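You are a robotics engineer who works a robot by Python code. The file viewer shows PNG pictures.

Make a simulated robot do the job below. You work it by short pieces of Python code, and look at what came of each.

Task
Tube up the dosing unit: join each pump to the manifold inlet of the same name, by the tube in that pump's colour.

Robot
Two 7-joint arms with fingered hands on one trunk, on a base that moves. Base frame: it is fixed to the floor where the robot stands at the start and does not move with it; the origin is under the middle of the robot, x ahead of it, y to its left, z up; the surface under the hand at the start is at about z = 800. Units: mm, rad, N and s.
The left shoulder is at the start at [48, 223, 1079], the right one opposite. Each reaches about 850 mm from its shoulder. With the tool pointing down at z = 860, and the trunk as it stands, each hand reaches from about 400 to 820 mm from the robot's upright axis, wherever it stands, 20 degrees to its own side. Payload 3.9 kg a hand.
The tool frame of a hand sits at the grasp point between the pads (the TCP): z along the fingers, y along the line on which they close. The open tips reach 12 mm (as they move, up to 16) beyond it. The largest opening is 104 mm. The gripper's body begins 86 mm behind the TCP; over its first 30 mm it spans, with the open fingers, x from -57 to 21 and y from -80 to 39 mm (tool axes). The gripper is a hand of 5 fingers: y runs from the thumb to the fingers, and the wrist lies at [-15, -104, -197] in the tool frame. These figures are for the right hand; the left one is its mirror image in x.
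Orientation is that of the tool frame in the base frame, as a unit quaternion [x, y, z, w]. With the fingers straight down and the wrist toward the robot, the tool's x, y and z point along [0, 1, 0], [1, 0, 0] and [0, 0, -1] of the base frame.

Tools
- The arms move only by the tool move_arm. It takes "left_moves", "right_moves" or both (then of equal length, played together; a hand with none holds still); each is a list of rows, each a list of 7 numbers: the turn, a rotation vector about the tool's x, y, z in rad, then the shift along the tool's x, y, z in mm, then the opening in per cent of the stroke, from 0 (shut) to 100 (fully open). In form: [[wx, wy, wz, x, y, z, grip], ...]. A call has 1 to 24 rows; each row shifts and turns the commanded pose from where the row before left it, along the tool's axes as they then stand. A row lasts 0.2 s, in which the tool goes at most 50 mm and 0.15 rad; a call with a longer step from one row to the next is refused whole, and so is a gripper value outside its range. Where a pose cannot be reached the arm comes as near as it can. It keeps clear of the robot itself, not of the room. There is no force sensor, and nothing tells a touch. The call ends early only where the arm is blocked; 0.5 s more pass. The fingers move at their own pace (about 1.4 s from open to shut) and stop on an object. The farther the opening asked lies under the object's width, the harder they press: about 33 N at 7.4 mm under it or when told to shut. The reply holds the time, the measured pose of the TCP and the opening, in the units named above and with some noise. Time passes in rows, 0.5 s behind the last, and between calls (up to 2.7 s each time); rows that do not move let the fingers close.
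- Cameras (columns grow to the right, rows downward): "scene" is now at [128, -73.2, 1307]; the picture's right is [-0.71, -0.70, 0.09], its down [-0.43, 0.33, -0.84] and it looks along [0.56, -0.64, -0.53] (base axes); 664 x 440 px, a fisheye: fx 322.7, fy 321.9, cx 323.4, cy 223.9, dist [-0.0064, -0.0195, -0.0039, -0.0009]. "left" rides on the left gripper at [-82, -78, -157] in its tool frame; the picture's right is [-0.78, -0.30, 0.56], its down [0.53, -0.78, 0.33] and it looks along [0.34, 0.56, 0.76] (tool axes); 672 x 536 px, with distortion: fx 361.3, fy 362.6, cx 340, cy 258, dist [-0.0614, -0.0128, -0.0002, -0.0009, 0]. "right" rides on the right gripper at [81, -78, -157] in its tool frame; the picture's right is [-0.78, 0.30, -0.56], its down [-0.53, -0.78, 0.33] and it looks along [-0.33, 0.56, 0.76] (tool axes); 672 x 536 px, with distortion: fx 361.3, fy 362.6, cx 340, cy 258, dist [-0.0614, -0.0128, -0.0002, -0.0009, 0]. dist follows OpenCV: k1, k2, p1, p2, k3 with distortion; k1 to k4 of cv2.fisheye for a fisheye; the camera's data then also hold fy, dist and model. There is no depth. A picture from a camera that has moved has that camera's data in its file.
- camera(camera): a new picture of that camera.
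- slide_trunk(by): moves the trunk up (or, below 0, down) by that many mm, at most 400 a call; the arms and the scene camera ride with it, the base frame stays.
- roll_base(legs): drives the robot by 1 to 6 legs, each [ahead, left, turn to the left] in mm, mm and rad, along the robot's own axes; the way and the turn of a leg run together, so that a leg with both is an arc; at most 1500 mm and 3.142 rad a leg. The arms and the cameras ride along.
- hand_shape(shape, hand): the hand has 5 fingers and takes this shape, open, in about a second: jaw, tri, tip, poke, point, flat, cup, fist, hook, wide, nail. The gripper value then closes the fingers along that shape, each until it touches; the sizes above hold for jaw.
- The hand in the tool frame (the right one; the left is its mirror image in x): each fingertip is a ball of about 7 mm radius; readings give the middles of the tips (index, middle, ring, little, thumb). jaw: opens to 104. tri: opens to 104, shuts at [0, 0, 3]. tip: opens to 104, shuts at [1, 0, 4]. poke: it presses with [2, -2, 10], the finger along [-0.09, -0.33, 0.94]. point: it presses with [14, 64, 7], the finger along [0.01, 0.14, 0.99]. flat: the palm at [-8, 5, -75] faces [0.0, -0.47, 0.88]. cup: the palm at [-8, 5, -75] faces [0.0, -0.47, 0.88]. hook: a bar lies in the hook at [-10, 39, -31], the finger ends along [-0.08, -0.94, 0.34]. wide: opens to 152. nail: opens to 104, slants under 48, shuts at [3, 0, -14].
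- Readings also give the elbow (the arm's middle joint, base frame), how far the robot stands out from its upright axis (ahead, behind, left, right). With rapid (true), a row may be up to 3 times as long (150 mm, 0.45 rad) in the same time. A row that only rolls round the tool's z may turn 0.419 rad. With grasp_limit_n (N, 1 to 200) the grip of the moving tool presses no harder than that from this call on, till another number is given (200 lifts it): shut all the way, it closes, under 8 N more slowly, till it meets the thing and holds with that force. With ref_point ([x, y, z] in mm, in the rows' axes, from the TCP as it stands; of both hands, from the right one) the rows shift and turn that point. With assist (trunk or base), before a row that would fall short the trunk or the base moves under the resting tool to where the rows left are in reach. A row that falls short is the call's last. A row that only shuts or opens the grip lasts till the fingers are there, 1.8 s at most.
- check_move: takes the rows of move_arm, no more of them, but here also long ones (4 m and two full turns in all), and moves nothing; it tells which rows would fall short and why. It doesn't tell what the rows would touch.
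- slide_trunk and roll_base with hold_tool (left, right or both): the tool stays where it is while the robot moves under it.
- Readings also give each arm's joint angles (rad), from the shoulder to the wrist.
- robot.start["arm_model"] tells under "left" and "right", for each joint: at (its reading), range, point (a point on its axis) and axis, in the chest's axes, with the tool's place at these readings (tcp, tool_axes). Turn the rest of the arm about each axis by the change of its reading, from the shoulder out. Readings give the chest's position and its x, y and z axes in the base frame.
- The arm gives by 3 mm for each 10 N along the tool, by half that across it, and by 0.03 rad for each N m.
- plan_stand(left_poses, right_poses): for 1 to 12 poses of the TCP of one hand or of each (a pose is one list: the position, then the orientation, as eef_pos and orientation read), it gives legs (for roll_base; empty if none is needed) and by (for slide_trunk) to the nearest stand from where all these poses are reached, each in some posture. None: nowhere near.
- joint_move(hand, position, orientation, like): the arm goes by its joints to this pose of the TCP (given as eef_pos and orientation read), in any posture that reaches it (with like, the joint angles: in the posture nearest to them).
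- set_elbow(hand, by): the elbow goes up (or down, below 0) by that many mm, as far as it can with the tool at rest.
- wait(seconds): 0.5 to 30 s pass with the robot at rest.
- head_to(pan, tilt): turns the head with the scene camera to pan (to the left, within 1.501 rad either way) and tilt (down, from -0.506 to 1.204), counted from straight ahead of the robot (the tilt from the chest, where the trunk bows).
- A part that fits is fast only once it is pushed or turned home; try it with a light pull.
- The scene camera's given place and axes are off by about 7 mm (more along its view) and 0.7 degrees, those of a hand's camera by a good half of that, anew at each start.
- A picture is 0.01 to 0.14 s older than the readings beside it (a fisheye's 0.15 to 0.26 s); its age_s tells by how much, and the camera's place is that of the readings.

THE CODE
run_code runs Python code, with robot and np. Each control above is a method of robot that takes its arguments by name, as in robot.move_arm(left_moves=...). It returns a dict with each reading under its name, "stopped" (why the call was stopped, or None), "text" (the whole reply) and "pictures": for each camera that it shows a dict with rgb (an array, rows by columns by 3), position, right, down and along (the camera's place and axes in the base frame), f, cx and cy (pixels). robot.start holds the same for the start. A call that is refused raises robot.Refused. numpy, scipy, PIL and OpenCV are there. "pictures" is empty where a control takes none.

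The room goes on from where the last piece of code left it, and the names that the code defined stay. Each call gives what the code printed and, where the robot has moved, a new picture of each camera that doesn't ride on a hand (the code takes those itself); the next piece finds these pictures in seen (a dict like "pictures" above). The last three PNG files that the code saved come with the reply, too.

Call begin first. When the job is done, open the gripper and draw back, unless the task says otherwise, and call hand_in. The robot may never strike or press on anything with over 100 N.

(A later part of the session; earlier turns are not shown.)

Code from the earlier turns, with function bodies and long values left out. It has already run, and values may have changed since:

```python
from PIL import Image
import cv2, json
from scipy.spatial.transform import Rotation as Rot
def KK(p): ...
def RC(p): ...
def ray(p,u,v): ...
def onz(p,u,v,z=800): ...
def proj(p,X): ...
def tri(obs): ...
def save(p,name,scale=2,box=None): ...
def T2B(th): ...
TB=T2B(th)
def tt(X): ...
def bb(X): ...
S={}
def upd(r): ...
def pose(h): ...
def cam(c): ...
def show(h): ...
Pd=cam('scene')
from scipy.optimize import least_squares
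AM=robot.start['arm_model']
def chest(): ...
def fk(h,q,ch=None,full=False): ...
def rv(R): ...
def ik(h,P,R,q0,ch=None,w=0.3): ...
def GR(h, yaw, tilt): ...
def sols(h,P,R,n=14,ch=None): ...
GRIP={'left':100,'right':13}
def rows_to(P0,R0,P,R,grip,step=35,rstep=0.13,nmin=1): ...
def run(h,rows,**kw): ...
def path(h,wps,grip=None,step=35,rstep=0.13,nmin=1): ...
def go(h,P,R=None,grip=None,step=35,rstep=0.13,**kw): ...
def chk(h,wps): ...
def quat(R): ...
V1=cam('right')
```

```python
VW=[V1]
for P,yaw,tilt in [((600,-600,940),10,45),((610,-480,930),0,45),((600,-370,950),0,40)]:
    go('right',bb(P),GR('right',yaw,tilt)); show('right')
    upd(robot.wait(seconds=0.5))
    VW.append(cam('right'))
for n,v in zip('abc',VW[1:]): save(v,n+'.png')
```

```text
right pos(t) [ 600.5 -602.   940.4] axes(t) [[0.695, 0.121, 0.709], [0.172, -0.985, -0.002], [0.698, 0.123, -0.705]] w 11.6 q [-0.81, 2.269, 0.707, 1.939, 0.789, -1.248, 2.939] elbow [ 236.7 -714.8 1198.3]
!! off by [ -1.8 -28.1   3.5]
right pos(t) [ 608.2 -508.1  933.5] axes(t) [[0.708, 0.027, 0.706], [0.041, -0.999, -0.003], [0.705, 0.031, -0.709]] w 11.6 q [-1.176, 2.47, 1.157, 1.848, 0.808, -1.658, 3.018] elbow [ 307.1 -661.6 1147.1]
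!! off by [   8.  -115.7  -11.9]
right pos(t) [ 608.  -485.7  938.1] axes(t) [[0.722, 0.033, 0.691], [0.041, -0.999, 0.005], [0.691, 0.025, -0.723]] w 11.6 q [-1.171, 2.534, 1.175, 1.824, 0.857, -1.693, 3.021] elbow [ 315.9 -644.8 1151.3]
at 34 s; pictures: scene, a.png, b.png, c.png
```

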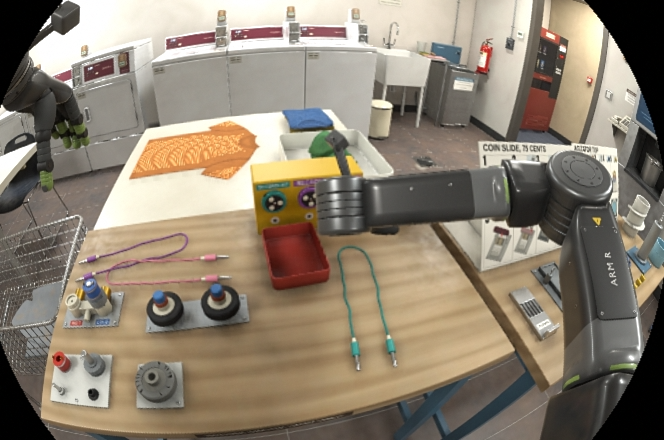

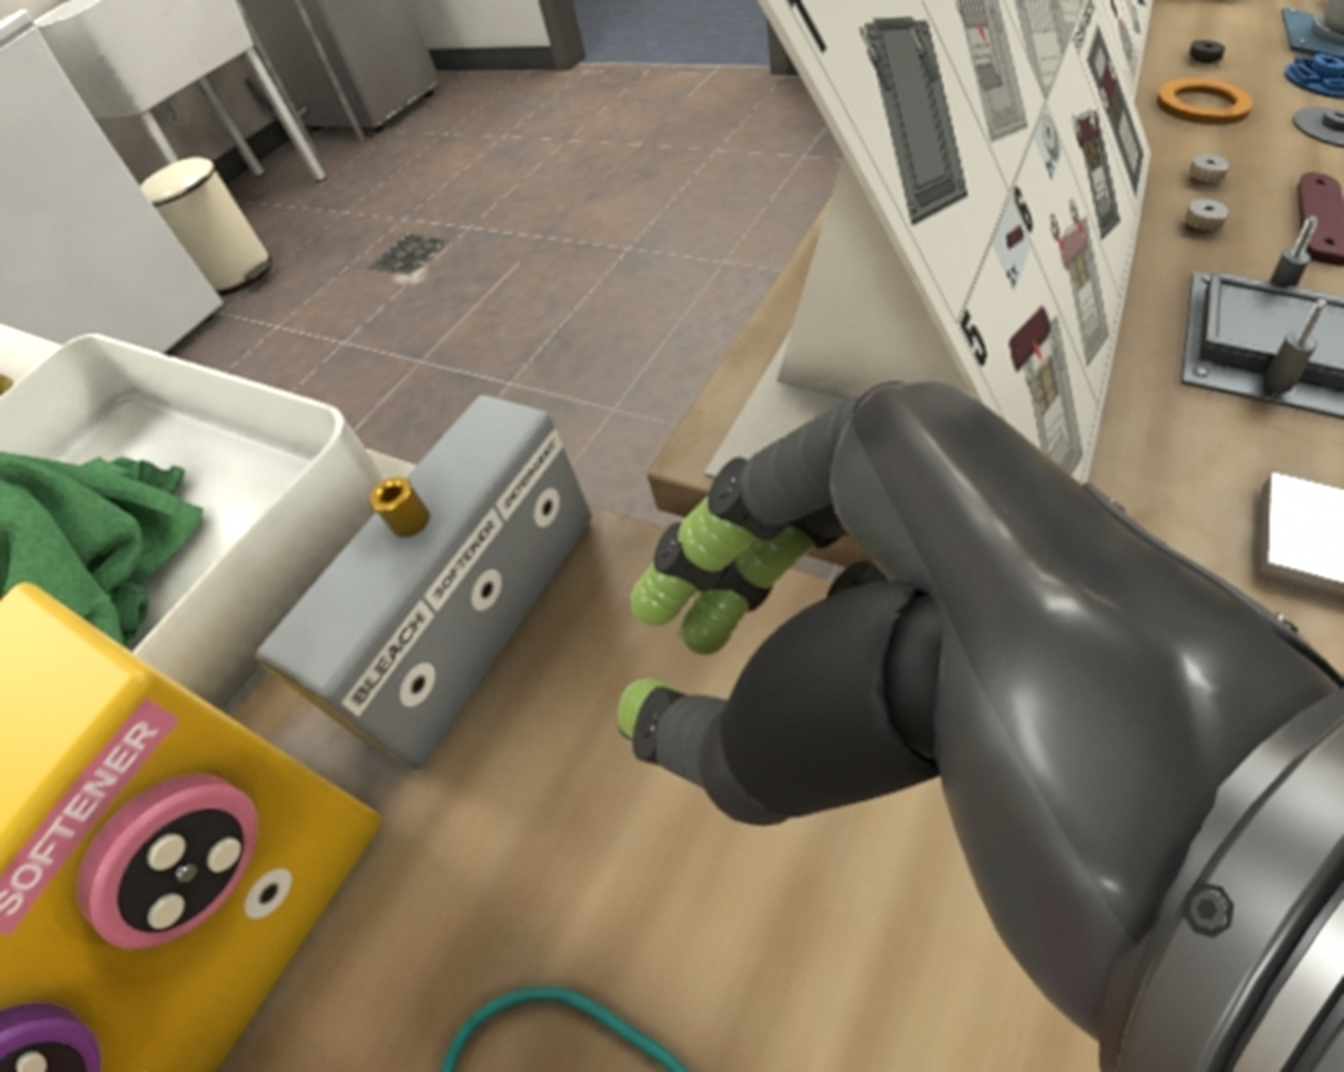

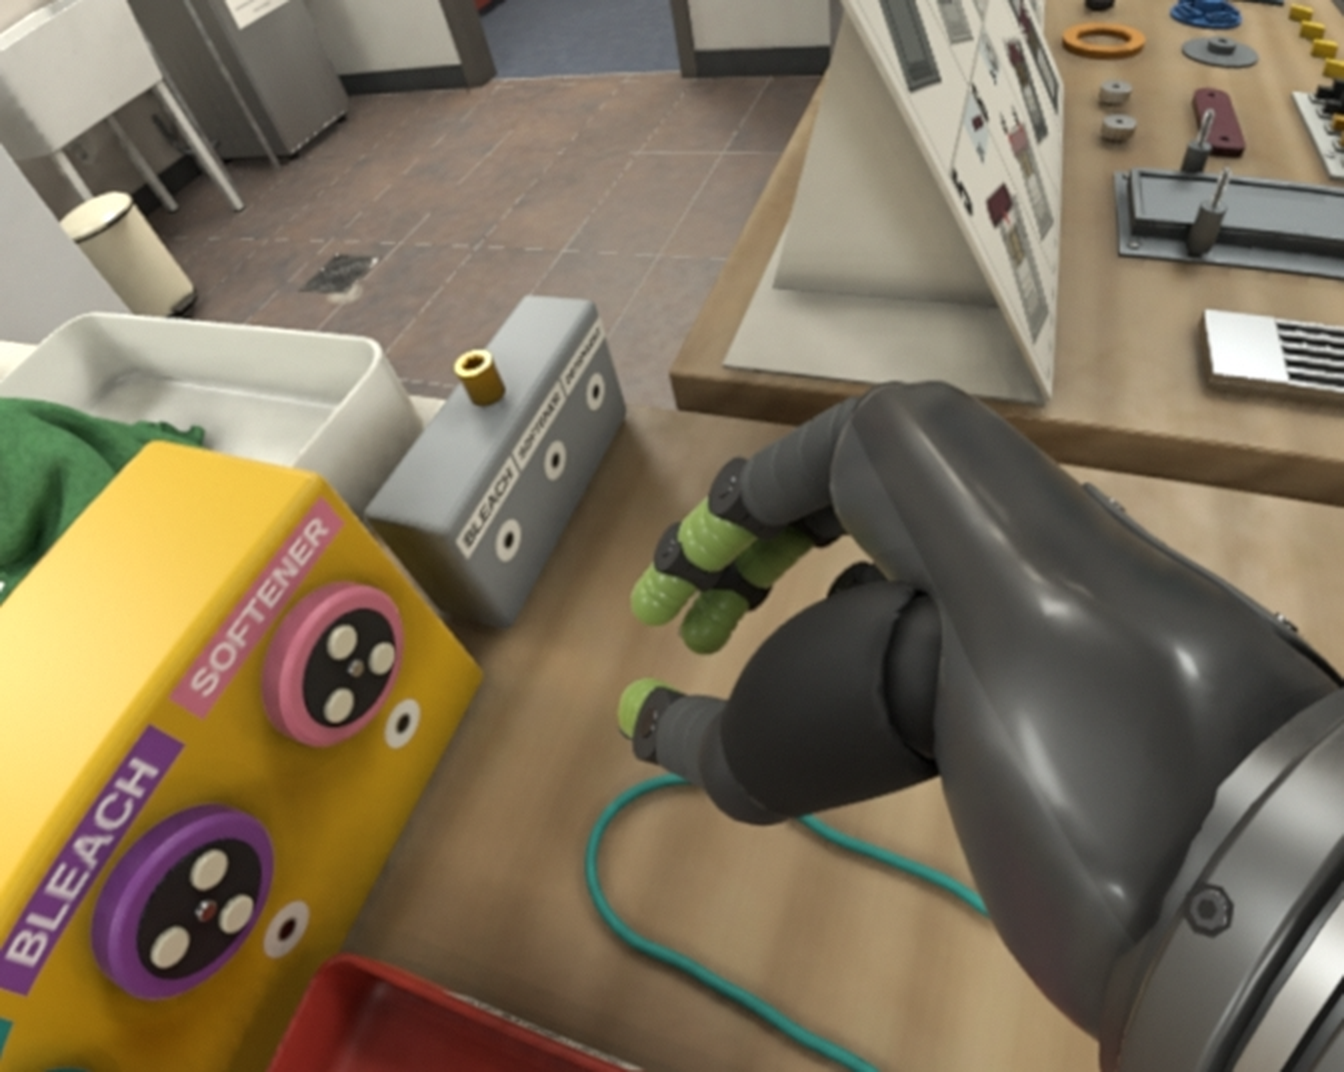

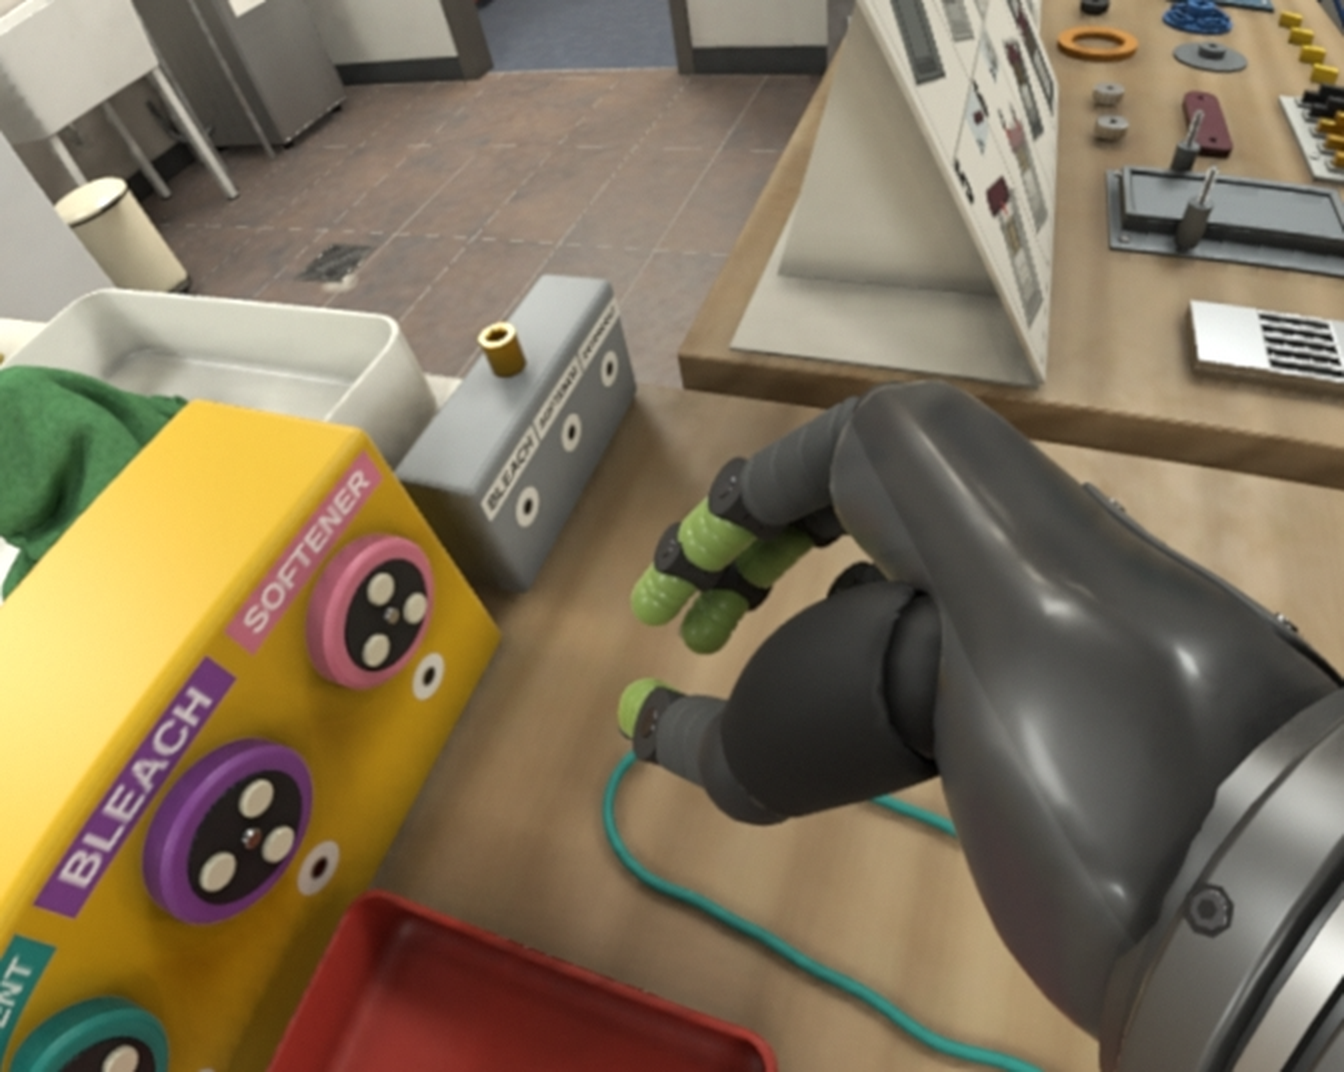

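```python
p,R=pose('right')
go('right',bb([560,-560,1060]),GR('right',10,35)); show('right')
for P,yaw,tilt in [((560,-600,1080),30,30),((500,-550,1100),90,20)]:
    o=sols('right',bb(P),GR('right',yaw,tilt),n=20)
    print(P)
    for mg,q,e in o[:8]: print('   %.2f'%mg,np.round(q,2).tolist(),e)
F={ # view index -> feature -> px (2x picture)
0:dict(m1=(292,646),m2=(342,570),m3=(387,505),p3=(189,807),p2=(93,970)),
1:dict(m1=(418,684),m2=(486,590),m3=(547,508),p3=(268,893)),
2:dict(m1=(509,540),m2=(555,459),m3=(596,391),p3=(402,723),p2=(287,929)),
3:dict(m1=(527,506),m2=(571,432),m3=(609,368),p3=(428,676),p2=(318,867))}
for k in ('m1','m2','m3','p3','p2'):
    X,e=tri([(VW[i],F[i][k][0]/2-.25,F[i][k][1]/2-.25) for i in F if k in F[i]]); print(k,tt(X),np.round(e,1))
```

```text
right pos(t) [ 559.8 -560.2 1060.9] axes(t) [[0.806, 0.141, 0.575], [0.172, -0.985, 0.001], [0.566, 0.098, -0.818]] w 11.6 q [-0.812, 2.25, 1.196, 1.929, 1.122, -1.67, 2.527] elbow [ 226.5 -717.1 1208.1]
(560, -600, 1080)
   0.31 [1.79, 1.09, -1.16, 1.86, -2.15, 1.69, -1.32] [ 214.1 -751.7 1108. ]
   0.15 [1.49, 0.98, -0.75, 1.86, 0.83, -1.85, 1.7] [ 240.  -734.5 1059.1]
   0.14 [1.46, 0.96, -0.71, 1.86, 0.81, -1.87, 1.68] [ 243.5 -731.3 1053. ]
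   0.12 [1.44, 0.95, -0.68, 1.86, -2.35, 1.89, -1.48] [ 246.1 -728.8 1048.7]
   0.03 [1.46, -0.37, 0.7, 1.86, 2.22, 1.77, -2.97] [ 351.8 -363.4 1025.3]
   0.03 [1.33, 0.84, -0.49, 1.86, -2.48, 1.98, -1.59] [ 263.9 -708.1 1020.2]
   0.03 [-0.14, 2.54, 0.2, 1.86, 1.6, -0.77, 2.09] [ 137.9 -653.  1341.1]
   0.03 [1.33, 0.84, -0.48, 1.86, 0.66, -1.98, 1.56] [ 263.9 -708.1 1020.2]
(500, -550, 1100)
   0.56 [-0.37, 2.0, 0.85, 1.77, 1.94, -1.06, 0.65] [ 130.7 -761.3 1210.5]
   0.54 [1.78, 1.18, -1.02, 1.77, -1.54, 1.46, -2.41] [ 187.  -766.2 1106.5]
   0.44 [-0.17, 2.12, 0.52, 1.77, 2.11, -0.91, 0.56] [ 115.4 -743.7 1252.2]
   0.41 [-0.14, 2.15, 0.47, 1.77, 2.16, -0.88, 0.53] [ 112.7 -738.8 1261. ]
   0.36 [-0.11, 2.18, 0.41, 1.77, -0.94, 0.85, -2.64] [ 110.2 -733.1 1270.1]
   0.36 [1.5, 1.06, -0.62, 1.77, 1.46, -1.64, 0.72] [ 216.4 -750.8 1066.9]
   0.35 [1.49, 1.05, -0.6, 1.77, 1.45, -1.65, 0.72] [ 218.1 -749.6 1064.8]
   0.33 [1.47, 1.04, -0.56, 1.77, 1.44, -1.67, 0.72] [ 221.6 -747.2 1060.7]
m1 [ 736.5 -583.4  840.4] [1.1 0.7 0.6 0.5]
m2 [ 736.6 -635.7  840.6] [1.7 1.2 1.  0.8]
m3 [ 736.1 -687.7  840.5] [1.6 1.  1.  0.3]
p3 [ 736.2 -487.9  841.1] [1.6 0.7 0.9 0.9]
p2 [ 739.2 -405.6  836.4] [0.9 0.9 0.4]
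at 36 s; pictures: scene
```

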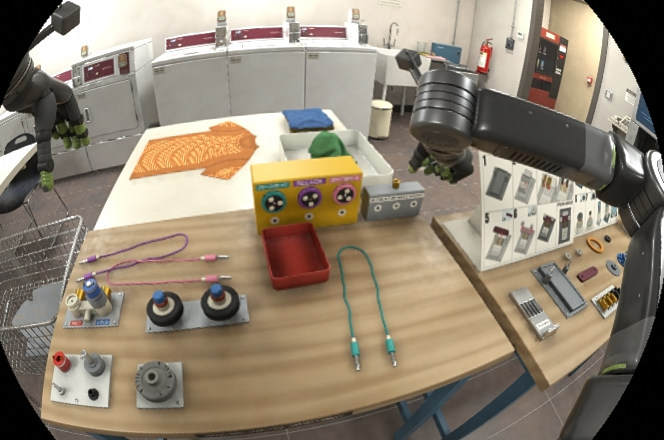

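```python
print('board top corner',tt(tri([(V1,270,69),(Pd,957/2,277/2)])[0]),'bottom',tt(tri([(VW[2],1046/2,400/2),(Pd,963/2,536/2)])[0]))
print('r table corner',tt(tri([(VW[2],672/2,373/2),(V1,462/2,473/2),(Pd,866/2,430/2)])[0]), tt(onz(Pd,1101/2,768/2,830)))
go('right',bb([520,-540,1130]),GR('right',50,15)); show('right')
P=bb([520,-540,1100]);R=GR('right',60,15)
q,e=ik('right',P,R,np.array([1.8,1.1,-1.3,1.7,1.3,-1.5,1.3])); print(np.round(q,2).tolist(),e)
r=upd(robot.joint_move(hand='right',position=P.tolist(),orientation=quat(R),like=q.tolist())); show('right')
```

```text
board top corner [ 644.3 -752.3 1066.2] bottom [ 502.4 -751.9  811.4]
r table corner [ 721.5 -748.1  800.3] [ 184.8 -714.   830. ]
right pos(t) [ 520.3 -538.4 1129.2] axes(t) [[0.618, 0.74, 0.265], [0.768, -0.64, -0.003], [0.167, 0.205, -0.964]] w 11.6 q [-0.656, 2.183, 1.302, 1.798, 1.459, -1.564, 1.548] elbow [ 191.1 -729.  1224.6]
[1.97, 1.04, -1.25, 1.85, 1.28, -1.68, 1.34] 0.0001490392700003203
right pos(t) [ 520.4 -539.1 1100.1] axes(t) [[0.484, 0.836, 0.259], [0.866, -0.5, -0.006], [0.124, 0.227, -0.966]] w 11.6 q [1.937, 1.023, -1.194, 1.85, 1.269, -1.712, 1.339] elbow [ 221.9 -740.5 1133.2]
at 43 s; pictures: scene
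```

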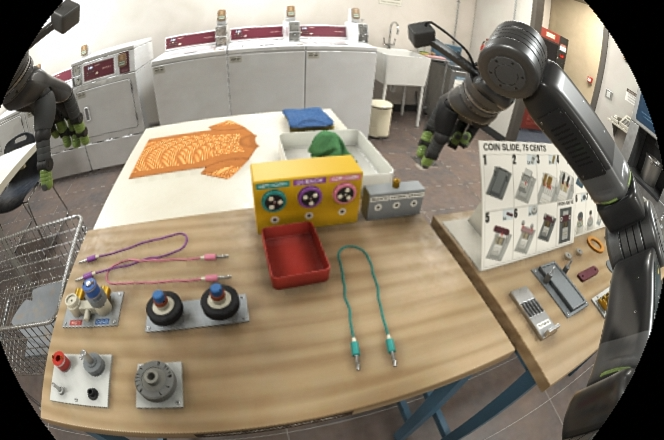

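```python
for P,yaw,tilt in [((600,-560,950),70,10),((600,-440,930),90,0),((600,-360,930),110,0),((610,-380,940),50,20),((600,-420,940),10,25)]:
    go('right',bb(P),GR('right',yaw,tilt)); show('right')
    upd(robot.wait(seconds=0.5))
    VW.append(cam('right'))
for n,v in zip('abc',[VW[4],VW[5],VW[6]]): save(v,n+'.png')
```

```text
!! off by [ 1.9 -2.2  1.2]
right pos(t) [ 601.9 -562.2  951.2] axes(t) [[0.336, 0.926, 0.172], [0.94, -0.341, 0.002], [0.06, 0.161, -0.985]] w 11.6 q [1.639, 1.0, -1.312, 1.667, 1.089, -1.306, 1.08] elbow [ 238.6 -735.9 1081.4]
right pos(t) [ 599.7 -437.9  928.4] axes(t) [[0.007, 1.0, -0.003], [1.0, -0.007, 0.001], [0.001, -0.003, -1.0]] w 11.6 q [1.677, 0.749, -1.379, 1.691, 1.045, -1.361, 0.956] elbow [ 300.5 -679.5 1074.1]
!! off by [-2.  -2.1  0.9]
right pos(t) [ 598.  -362.1  930.9] axes(t) [[-0.346, 0.938, -0.001], [0.938, 0.346, -0.001], [-0.001, -0.002, -1.0]] w 11.6 q [1.656, 0.627, -1.346, 1.625, 1.154, -1.251, 0.661] elbow [ 326.9 -650.  1069.6]
right pos(t) [ 610.4 -379.9  939.5] axes(t) [[0.601, 0.721, 0.343], [0.767, -0.641, 0.003], [0.222, 0.261, -0.939]] w 11.6 q [1.611, 0.578, -1.311, 1.728, 0.81, -1.623, 1.85] elbow [ 333.9 -632.5 1055.2]
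right pos(t) [ 600.2 -419.4  940. ] axes(t) [[0.894, 0.153, 0.421], [0.172, -0.985, -0.009], [0.413, 0.08, -0.907]] w 11.6 q [1.709, 0.475, -1.464, 1.641, 0.862, -1.974, 2.524] elbow [ 347.8 -606.3 1084.6]
at 55 s; pictures: scene, a.png, b.png, c.png
```

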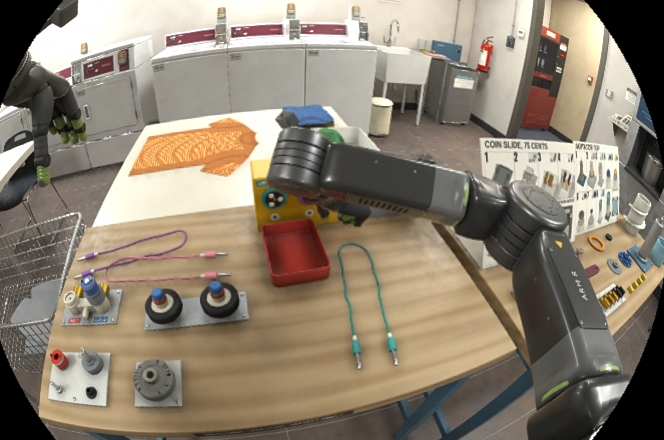

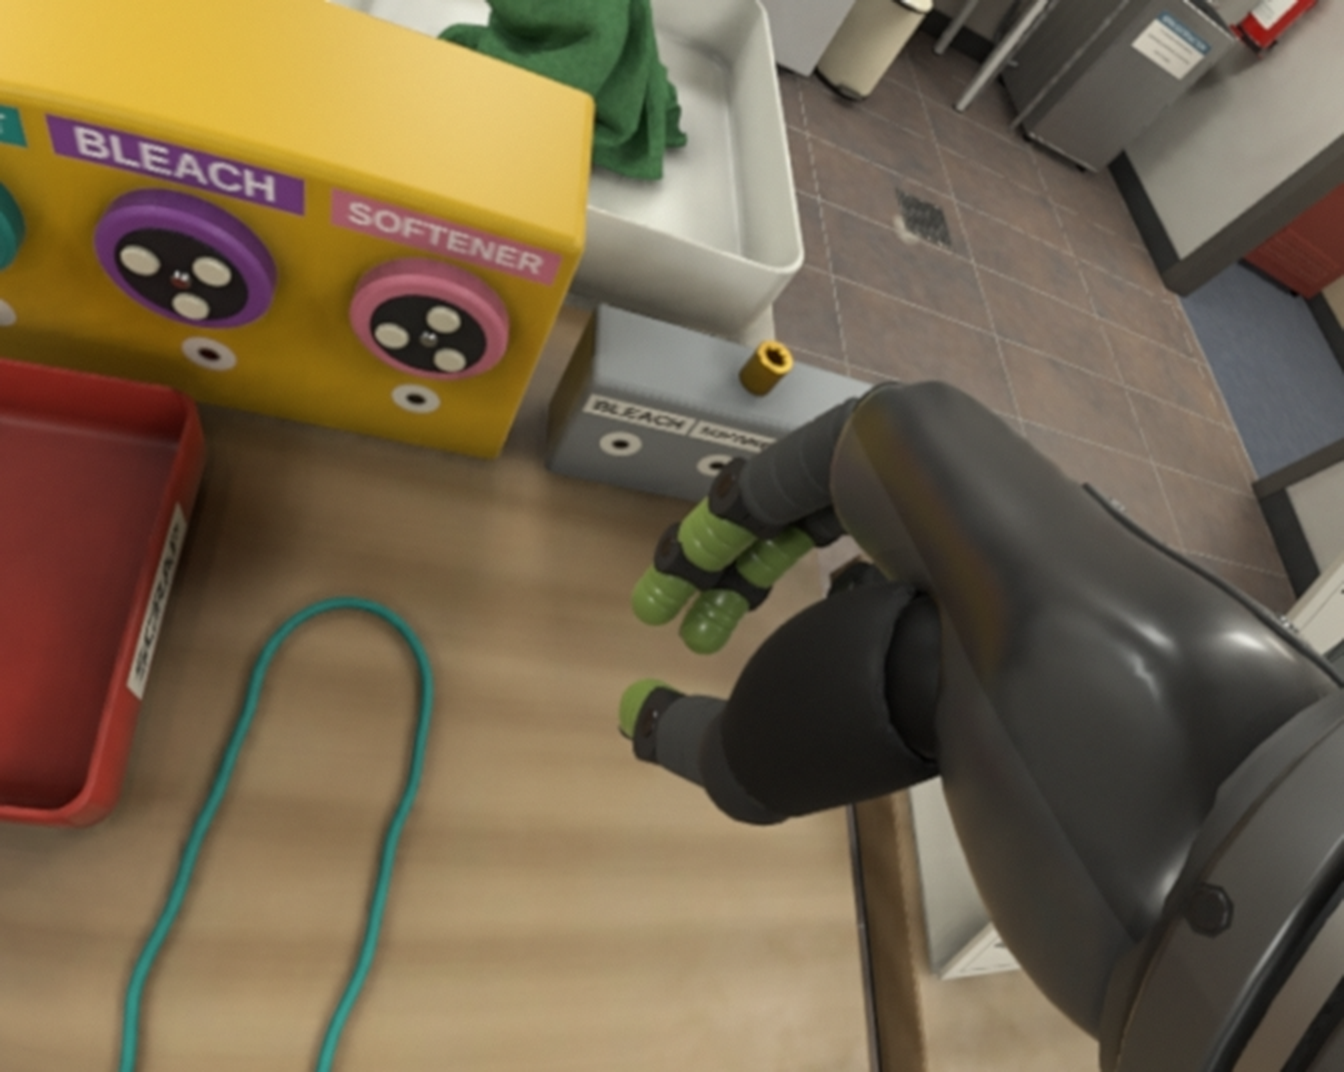

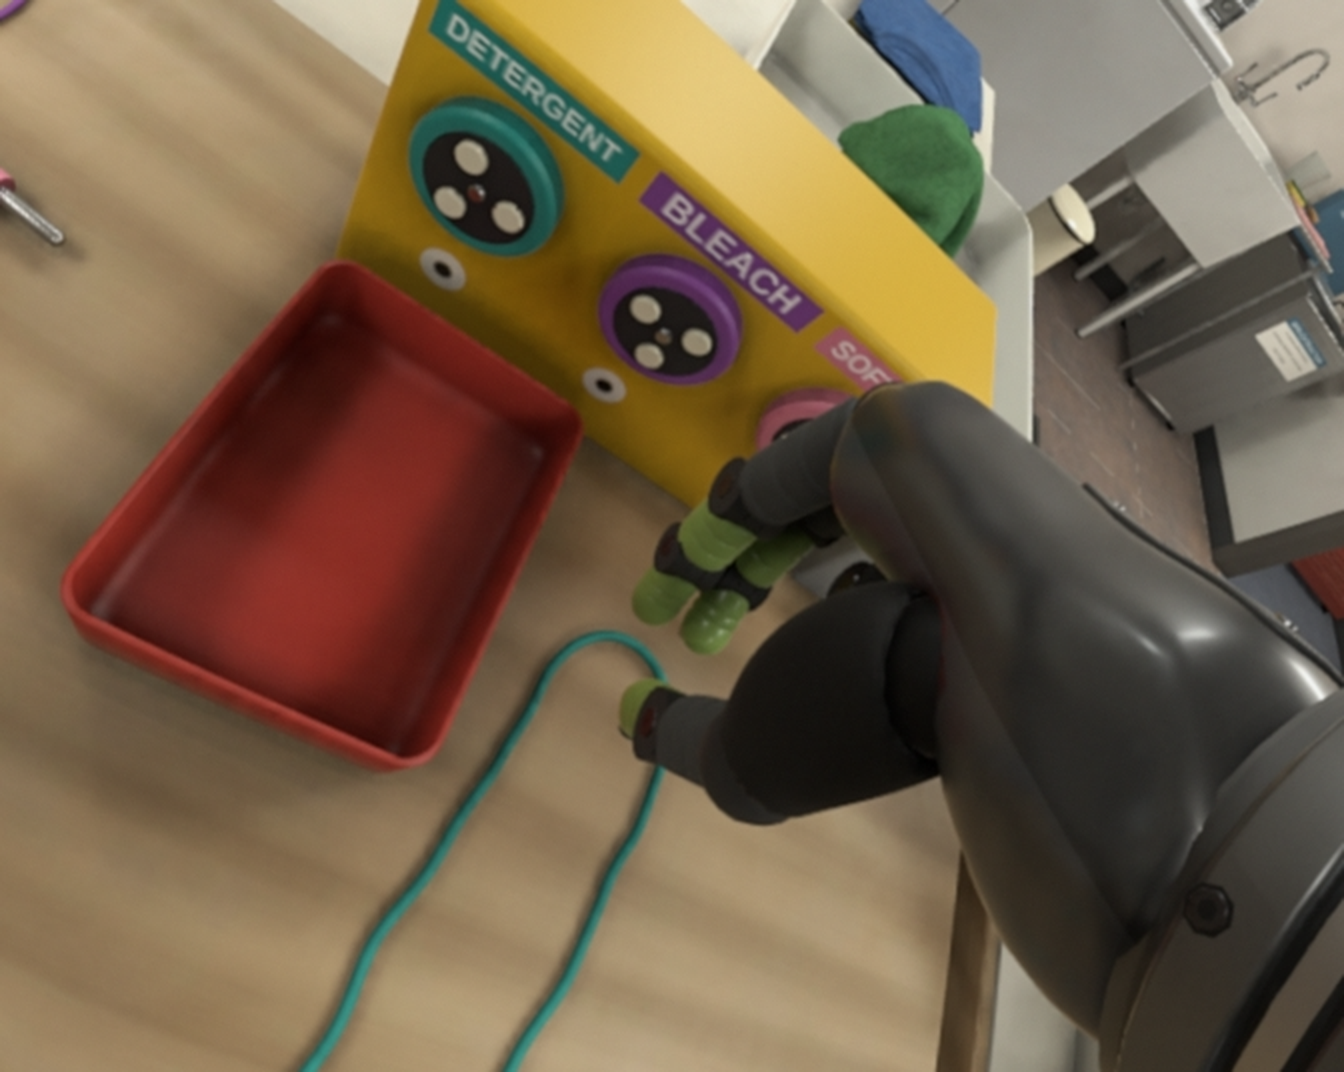

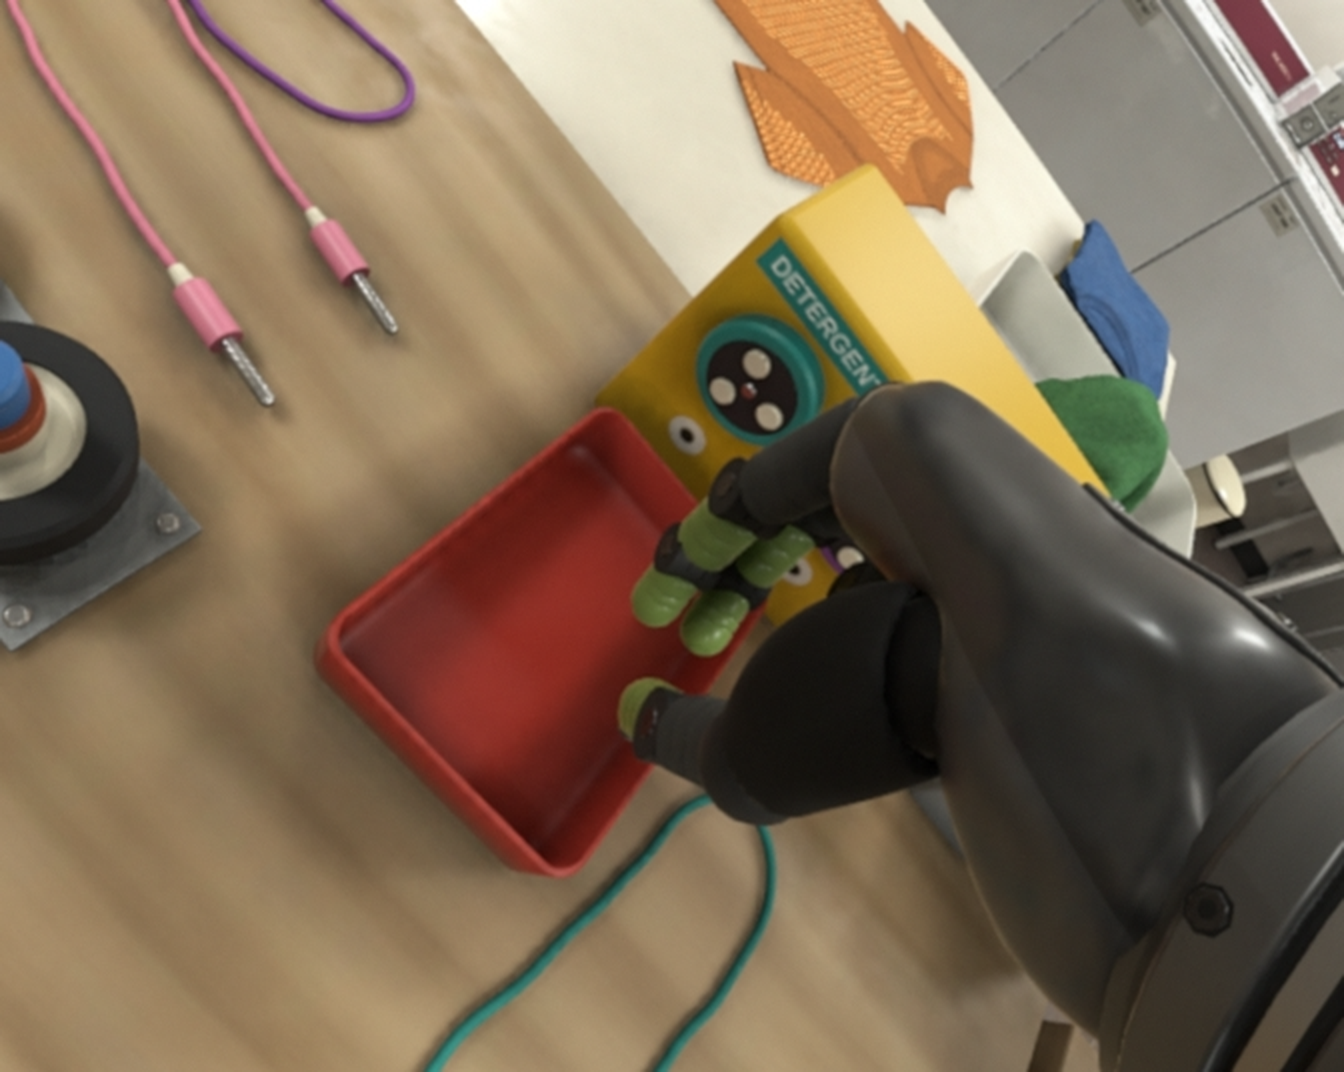

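```python
from scipy import ndimage as ndi
def rect(p,C,e1,e2,half=14,res=0.2):
    n=int(2*half/res)+1; g=np.linspace(-half,half,n); A,B=np.meshgrid(g,g)
    X=np.array(C)+A.reshape(-1,1)*e1+B.reshape(-1,1)*e2
    uv=proj(p,X).astype(np.float32).reshape(n,n,2)
    return cv2.remap(p['rgb'],uv[...,0],uv[...,1],cv2.INTER_CUBIC,borderMode=cv2.BORDER_CONSTANT),g
EU,EV,EZ=bb([1,0,0]),bb([0,1,0]),np.array([0,0,1.])
def findsock(p,C,half=16,res=0.2,ro=8.0,ri=3.0):
    im,g=rect(p,C,-EV,-EZ,half,res)
    G=im[...,2].astype(np.float32)
    t=np.arange(-10,10.01,res);A,B=np.meshgrid(t,t);rr=np.hypot(A,B)
    T=ndi.gaussian_filter(((rr<ro)&(rr>ri)).astype(np.float32)+0.25*(rr>=ro),3).astype(np.float32)
    M=cv2.matchTemplate(G,T,cv2.TM_CCOEFF_NORMED); j,i=np.unravel_index(M.argmax(),M.shape)
    a=g[i+len(t)//2];b=g[j+len(t)//2]
    X=np.array(C)-EV*a-EZ*b
    return proj(p,X)[0],M.max(),im
SK=dict(p1=(737,-327,840.5),p2=(737,-407,840.5),p3=(737,-487.5,840.5),m1=(737,-583.5,840.5),m2=(737,-635.6,840.5),m3=(737,-687.7,840.5))
OBS=[];rowsim=[]
for i,v in enumerate(VW):
    ro=[]
    for k,C in SK.items():
        uv,sc,im=findsock(v,bb(C)); ro.append(im)
        if sc>0.75: OBS.append((i,k,uv))
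        print(i,k,uv,'%.2f'%sc,end=' | ')
    print(); rowsim.append(np.hstack(ro))
Image.fromarray(np.vstack(rowsim)).save('a.png')
save(VW[7],'b.png');save(VW[8],'c.png')
```

```text
0 p1 [ 14.2 556.1] 0.00 | 0 p2 [ 46.1 484.2] 0.61 | 0 p3 [ 94.1 403.2] 0.62 | 0 m1 [145.8 322.4] 0.40 | 0 m2 [170.5 285. ] 0.41 | 0 m3 [192.6 251.9] 0.40 | 
1 p1 [ 58.4 572.6] 0.00 | 1 p2 [ 65.5 537.1] 0.05 | 1 p3 [134.  446.4] 0.60 | 1 m1 [208.7 341.9] 0.43 | 1 m2 [242.9 294.6] 0.44 | 1 m3 [273.1 253.5] 0.45 | 
2 p1 [ 76.8 582. ] 0.00 | 2 p2 [143.3 463.5] 0.61 | 2 p3 [201.1 361.1] 0.63 | 2 m1 [254.  269.6] 0.46 | 2 m2 [277.2 229.7] 0.45 | 2 m3 [297.4 195.4] 0.46 | 
3 p1 [101.3 539.9] 0.15 | 3 p2 [159.3 432.9] 0.59 | 3 p3 [214.  337.5] 0.61 | 3 m1 [263.4 252.8] 0.41 | 3 m2 [285.3 215.7] 0.42 | 3 m3 [304.3 183.8] 0.38 | 
4 p1 [ -2.4 154.7] 0.34 | 4 p2 [104.3 176.4] 0.60 | 4 p3 [207.4 198.9] 0.62 | 4 m1 [309.8 221.6] 0.43 | 4 m2 [356.4 232.1] 0.42 | 4 m3 [392.4 241.6] 0.17 | 
5 p1 [220.9 133.6] 0.62 | 5 p2 [302.  192.3] 0.62 | 5 p3 [375.9 239.7] 0.28 | 5 m1 [432.4 290.1] 0.29 | 5 m2 [470.3 313.1] 0.27 | 5 m3 [498.6 332.9] 0.20 | 
6 p1 [343.3 216.9] 0.65 | 6 p2 [397.7 285.1] 0.68 | 6 p3 [435.8 340.1] 0.18 | 6 m1 [500.8 413. ] 0.10 | 6 m2 [527.5 444.2] 0.12 | 6 m3 [540.  468.1] 0.17 | 
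7 p1 [193.6 244.8] 0.60 | 7 p2 [287.6 227.9] 0.62 | 7 p3 [365.  214.1] 0.63 | 7 m1 [437.1 197.9] 0.21 | 7 m2 [474.6 193.3] 0.30 | 7 m3 [503.2 189.9] 0.35 | 
8 p1 [ 75.9 388.9] 0.55 | 8 p2 [157.6 297.8] 0.58 | 8 p3 [221.9 228.3] 0.62 | 8 m1 [279.2 167.6] 0.39 | 8 m2 [304.6 141. ] 0.35 | 8 m3 [326.5 118. ] 0.37 |
at 55 s; pictures: a.png, b.png, c.png
```

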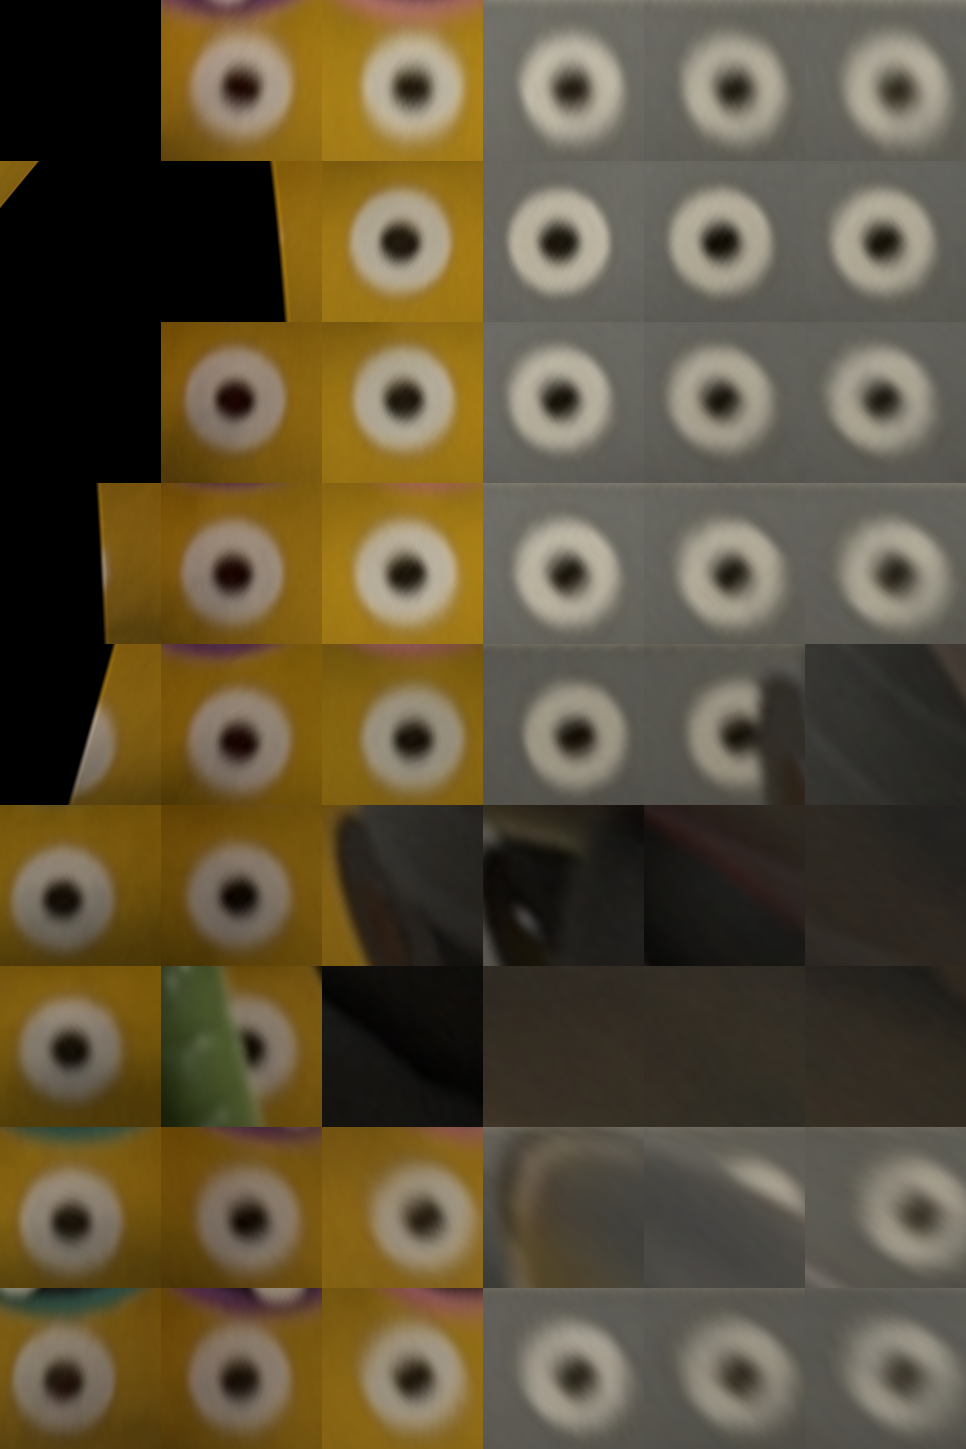

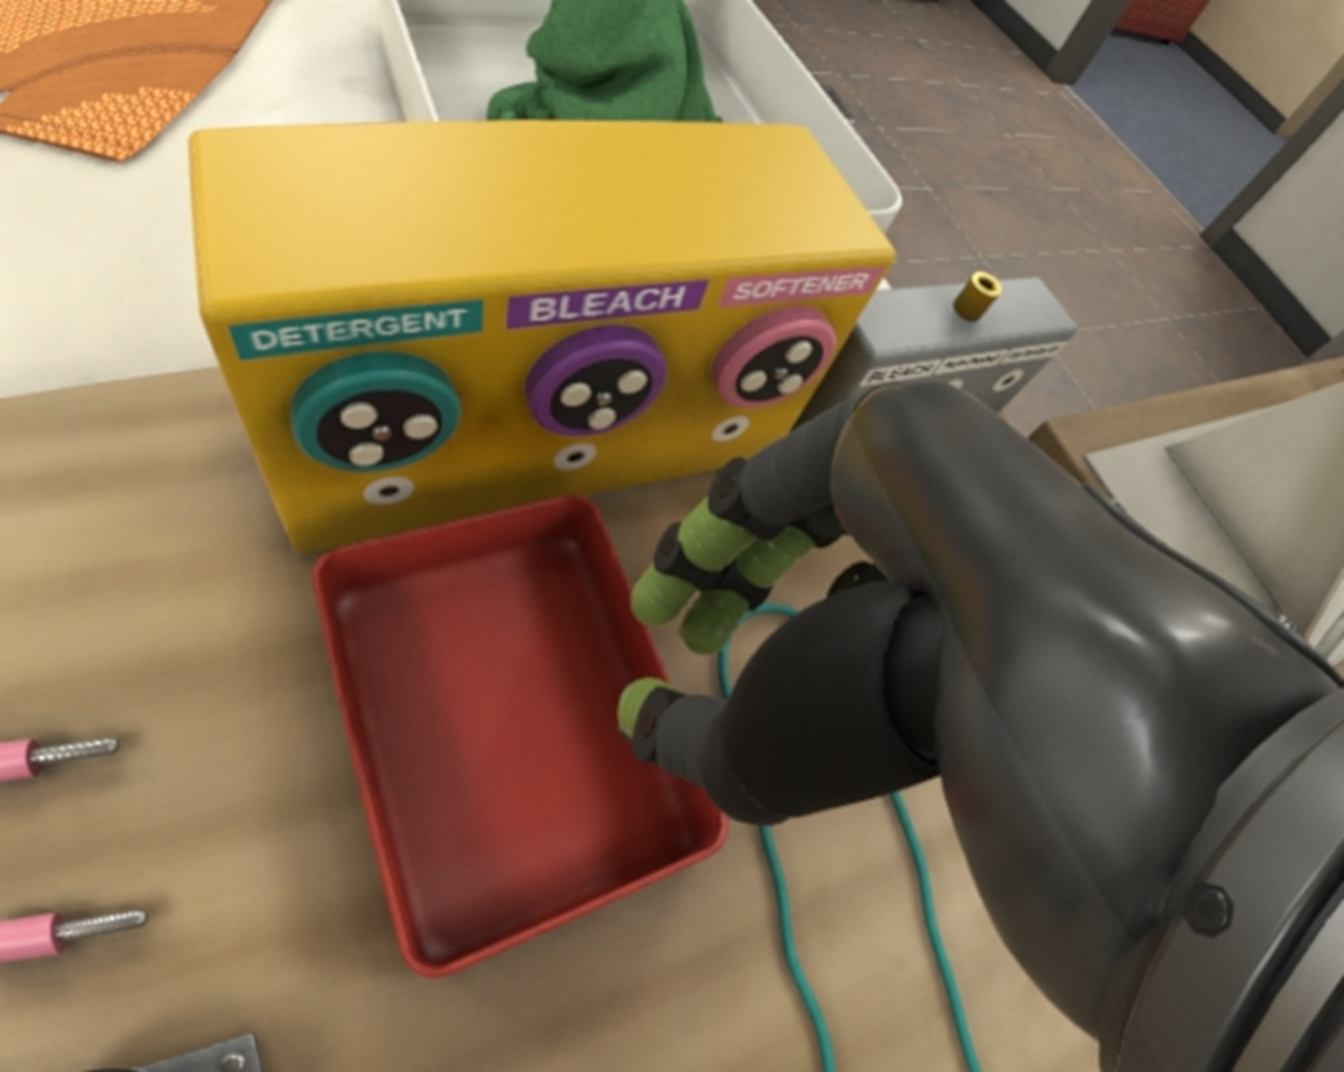

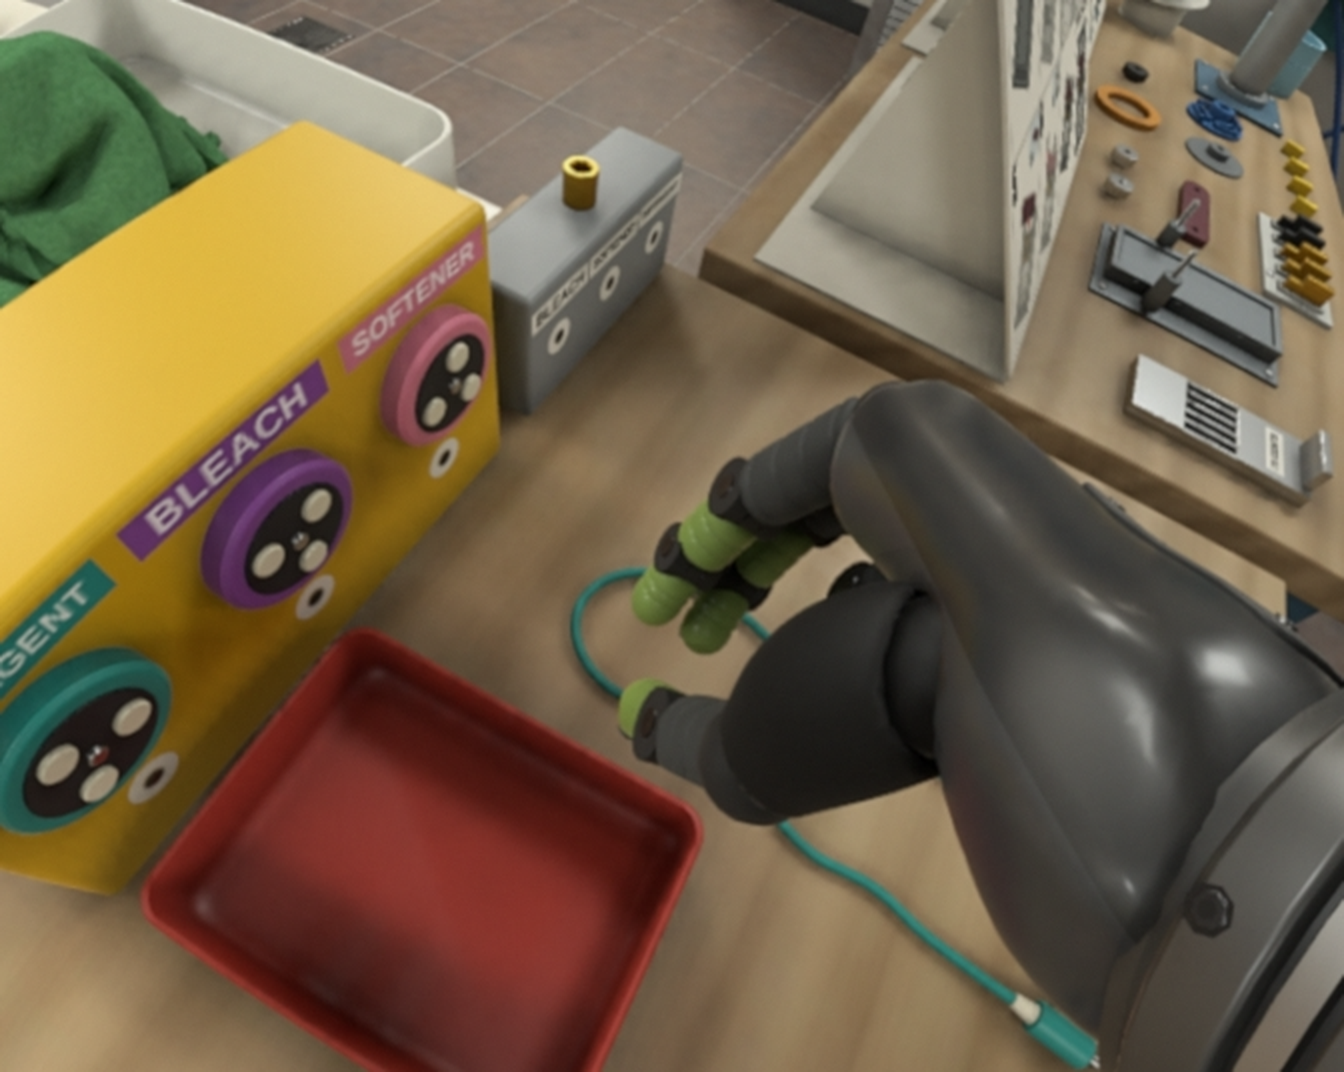

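```python
def findsock(p,C,half=20,res=0.2,ro=10.3,ri=4.0):
    im,g=rect(p,C,-EV,-EZ,half,res)
    G=im[...,2].astype(np.float32)
    t=np.arange(-13,13.01,res);A,B=np.meshgrid(t,t);rr=np.hypot(A,B)
    bg=0.45 if tt(C)[1]<-540 else 0.0
    T=ndi.gaussian_filter(((rr<ro)&(rr>ri)).astype(np.float32)+bg*(rr>=ro),4).astype(np.float32)
    M=cv2.matchTemplate(G,T,cv2.TM_CCOEFF_NORMED); j,i=np.unravel_index(M.argmax(),M.shape)
    a=g[i+len(t)//2];b=g[j+len(t)//2]
    X=np.array(C)-EV*a-EZ*b
    return proj(p,X)[0],M.max(),im
OBS=[]
for i,v in enumerate(VW):
    for k,C in SK.items():
        uv,sc,im=findsock(v,bb(C))
        if sc>0.88: OBS.append((i,k,uv))
        print(i,k,'%.2f'%sc,end=' | ')
    print()
def corr(p,c):
    q=dict(p); R=RC(p); q['position']=np.array(p['position'])+R@c[:3]
    R2=R@Rot.from_rotvec(c[3:6]).as_matrix(); q['right'],q['down'],q['along']=R2.T; return q
keys=list(SK)
def bundle(VW,OBS,verbose=True):
    nv=len(VW)
    def f(x):
        c=x[:6];X=x[6:24].reshape(6,3);d=x[24:].reshape(nv,6)
        vs=[corr(corr(v,c),d[i]) for i,v in enumerate(VW)]
        e=[(proj(vs[i],bb(X[keys.index(k)]))[0]-uv)/0.25 for i,k,uv in OBS]
        return np.r_[np.ravel(e),c[:3]/3,c[3:]/0.005,(d[:,:3]/0.4).ravel(),(d[:,3:]/0.0015).ravel()]
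    x0=np.r_[np.zeros(6),np.ravel([SK[k] for k in keys]),np.zeros(6*nv)]
    s=least_squares(f,x0,x_scale='jac')
    cov=np.linalg.inv(s.jac.T@s.jac); sd=np.sqrt(np.diag(cov))
    if verbose:
        print('cam',np.round(s.x[:3],2).tolist(),np.round(s.x[3:6],4).tolist(),'sd',np.round(sd[:6],4).tolist())
        print(s.x[6:24].reshape(6,3),sd[6:24].reshape(6,3)); print('rms px',0.25*np.sqrt(np.mean(s.fun[:2*len(OBS)]**2)),'cost',2*s.cost,len(OBS))
        print(np.round(s.x[24:].reshape(nv,6)*[1,1,1,1000,1000,1000],1))
    return s.x
x=bundle(VW,OBS); CR=x[:6]
```

```text
0 p1 0.00 | 0 p2 0.96 | 0 p3 0.97 | 0 m1 0.97 | 0 m2 0.97 | 0 m3 0.96 | 
1 p1 0.00 | 1 p2 0.02 | 1 p3 0.99 | 1 m1 0.99 | 1 m2 0.98 | 1 m3 0.98 | 
2 p1 0.00 | 2 p2 0.99 | 2 p3 0.99 | 2 m1 0.98 | 2 m2 0.97 | 2 m3 0.97 | 
3 p1 0.15 | 3 p2 0.98 | 3 p3 0.99 | 3 m1 0.97 | 3 m2 0.97 | 3 m3 0.96 | 
4 p1 0.38 | 4 p2 0.98 | 4 p3 0.98 | 4 m1 0.98 | 4 m2 0.56 | 4 m3 0.10 | 
5 p1 0.97 | 5 p2 0.98 | 5 p3 0.36 | 5 m1 0.15 | 5 m2 0.20 | 5 m3 0.21 | 
6 p1 0.97 | 6 p2 0.75 | 6 p3 0.17 | 6 m1 0.09 | 6 m2 0.18 | 6 m3 0.13 | 
7 p1 0.97 | 7 p2 0.97 | 7 p3 0.97 | 7 m1 0.05 | 7 m2 0.30 | 7 m3 0.93 | 
8 p1 0.95 | 8 p2 0.95 | 8 p3 0.96 | 8 m1 0.96 | 8 m2 0.93 | 8 m3 0.91 | 
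cam [1.94, -0.86, 0.44] [0.0006, -0.006, -0.0013] sd [0.7677, 0.9602, 1.5896, 0.0024, 0.0022, 0.0025]
[[ 735.5 -324.1  841.8]
 [ 735.8 -406.6  841.7]
 [ 735.9 -488.6  841.8]
 [ 736.3 -583.8  841.8]
 [ 736.4 -635.7  842. ]
 [ 736.8 -688.1  841.8]] [[1.2 0.7 1.9]
 [0.9 0.6 1.6]
 [0.9 0.7 1.6]
 [1.  0.8 1.7]
 [1.1 0.9 1.8]
 [1.2 1.1 1.9]]
rms px 0.05855616429352647 cost 20.04341502371319 35
[[-0.   0.2 -0.1 -0.8 -0.7 -1.3]
 [ 0.1 -0.1  0.2  0.8  0.8  0. ]
 [ 0.4  0.  -0.4  0.3  1.5 -0.3]
 [-0.2 -0.2  0.2  0.9 -0.7  0.5]
 [-0.2 -0.3 -0.1  1.2 -0.9  0.3]
 [ 0.4  0.1  0.  -0.4  1.7  0.5]
 [-0.1  0.1  0.  -0.6 -0.5 -0. ]
 [-0.3  0.1 -0.  -0.5 -1.7 -0.1]
 [-0.   0.1  0.1 -0.7 -0.1  0.2]]
at 55 s; pictures: none, as the robot has not moved
```

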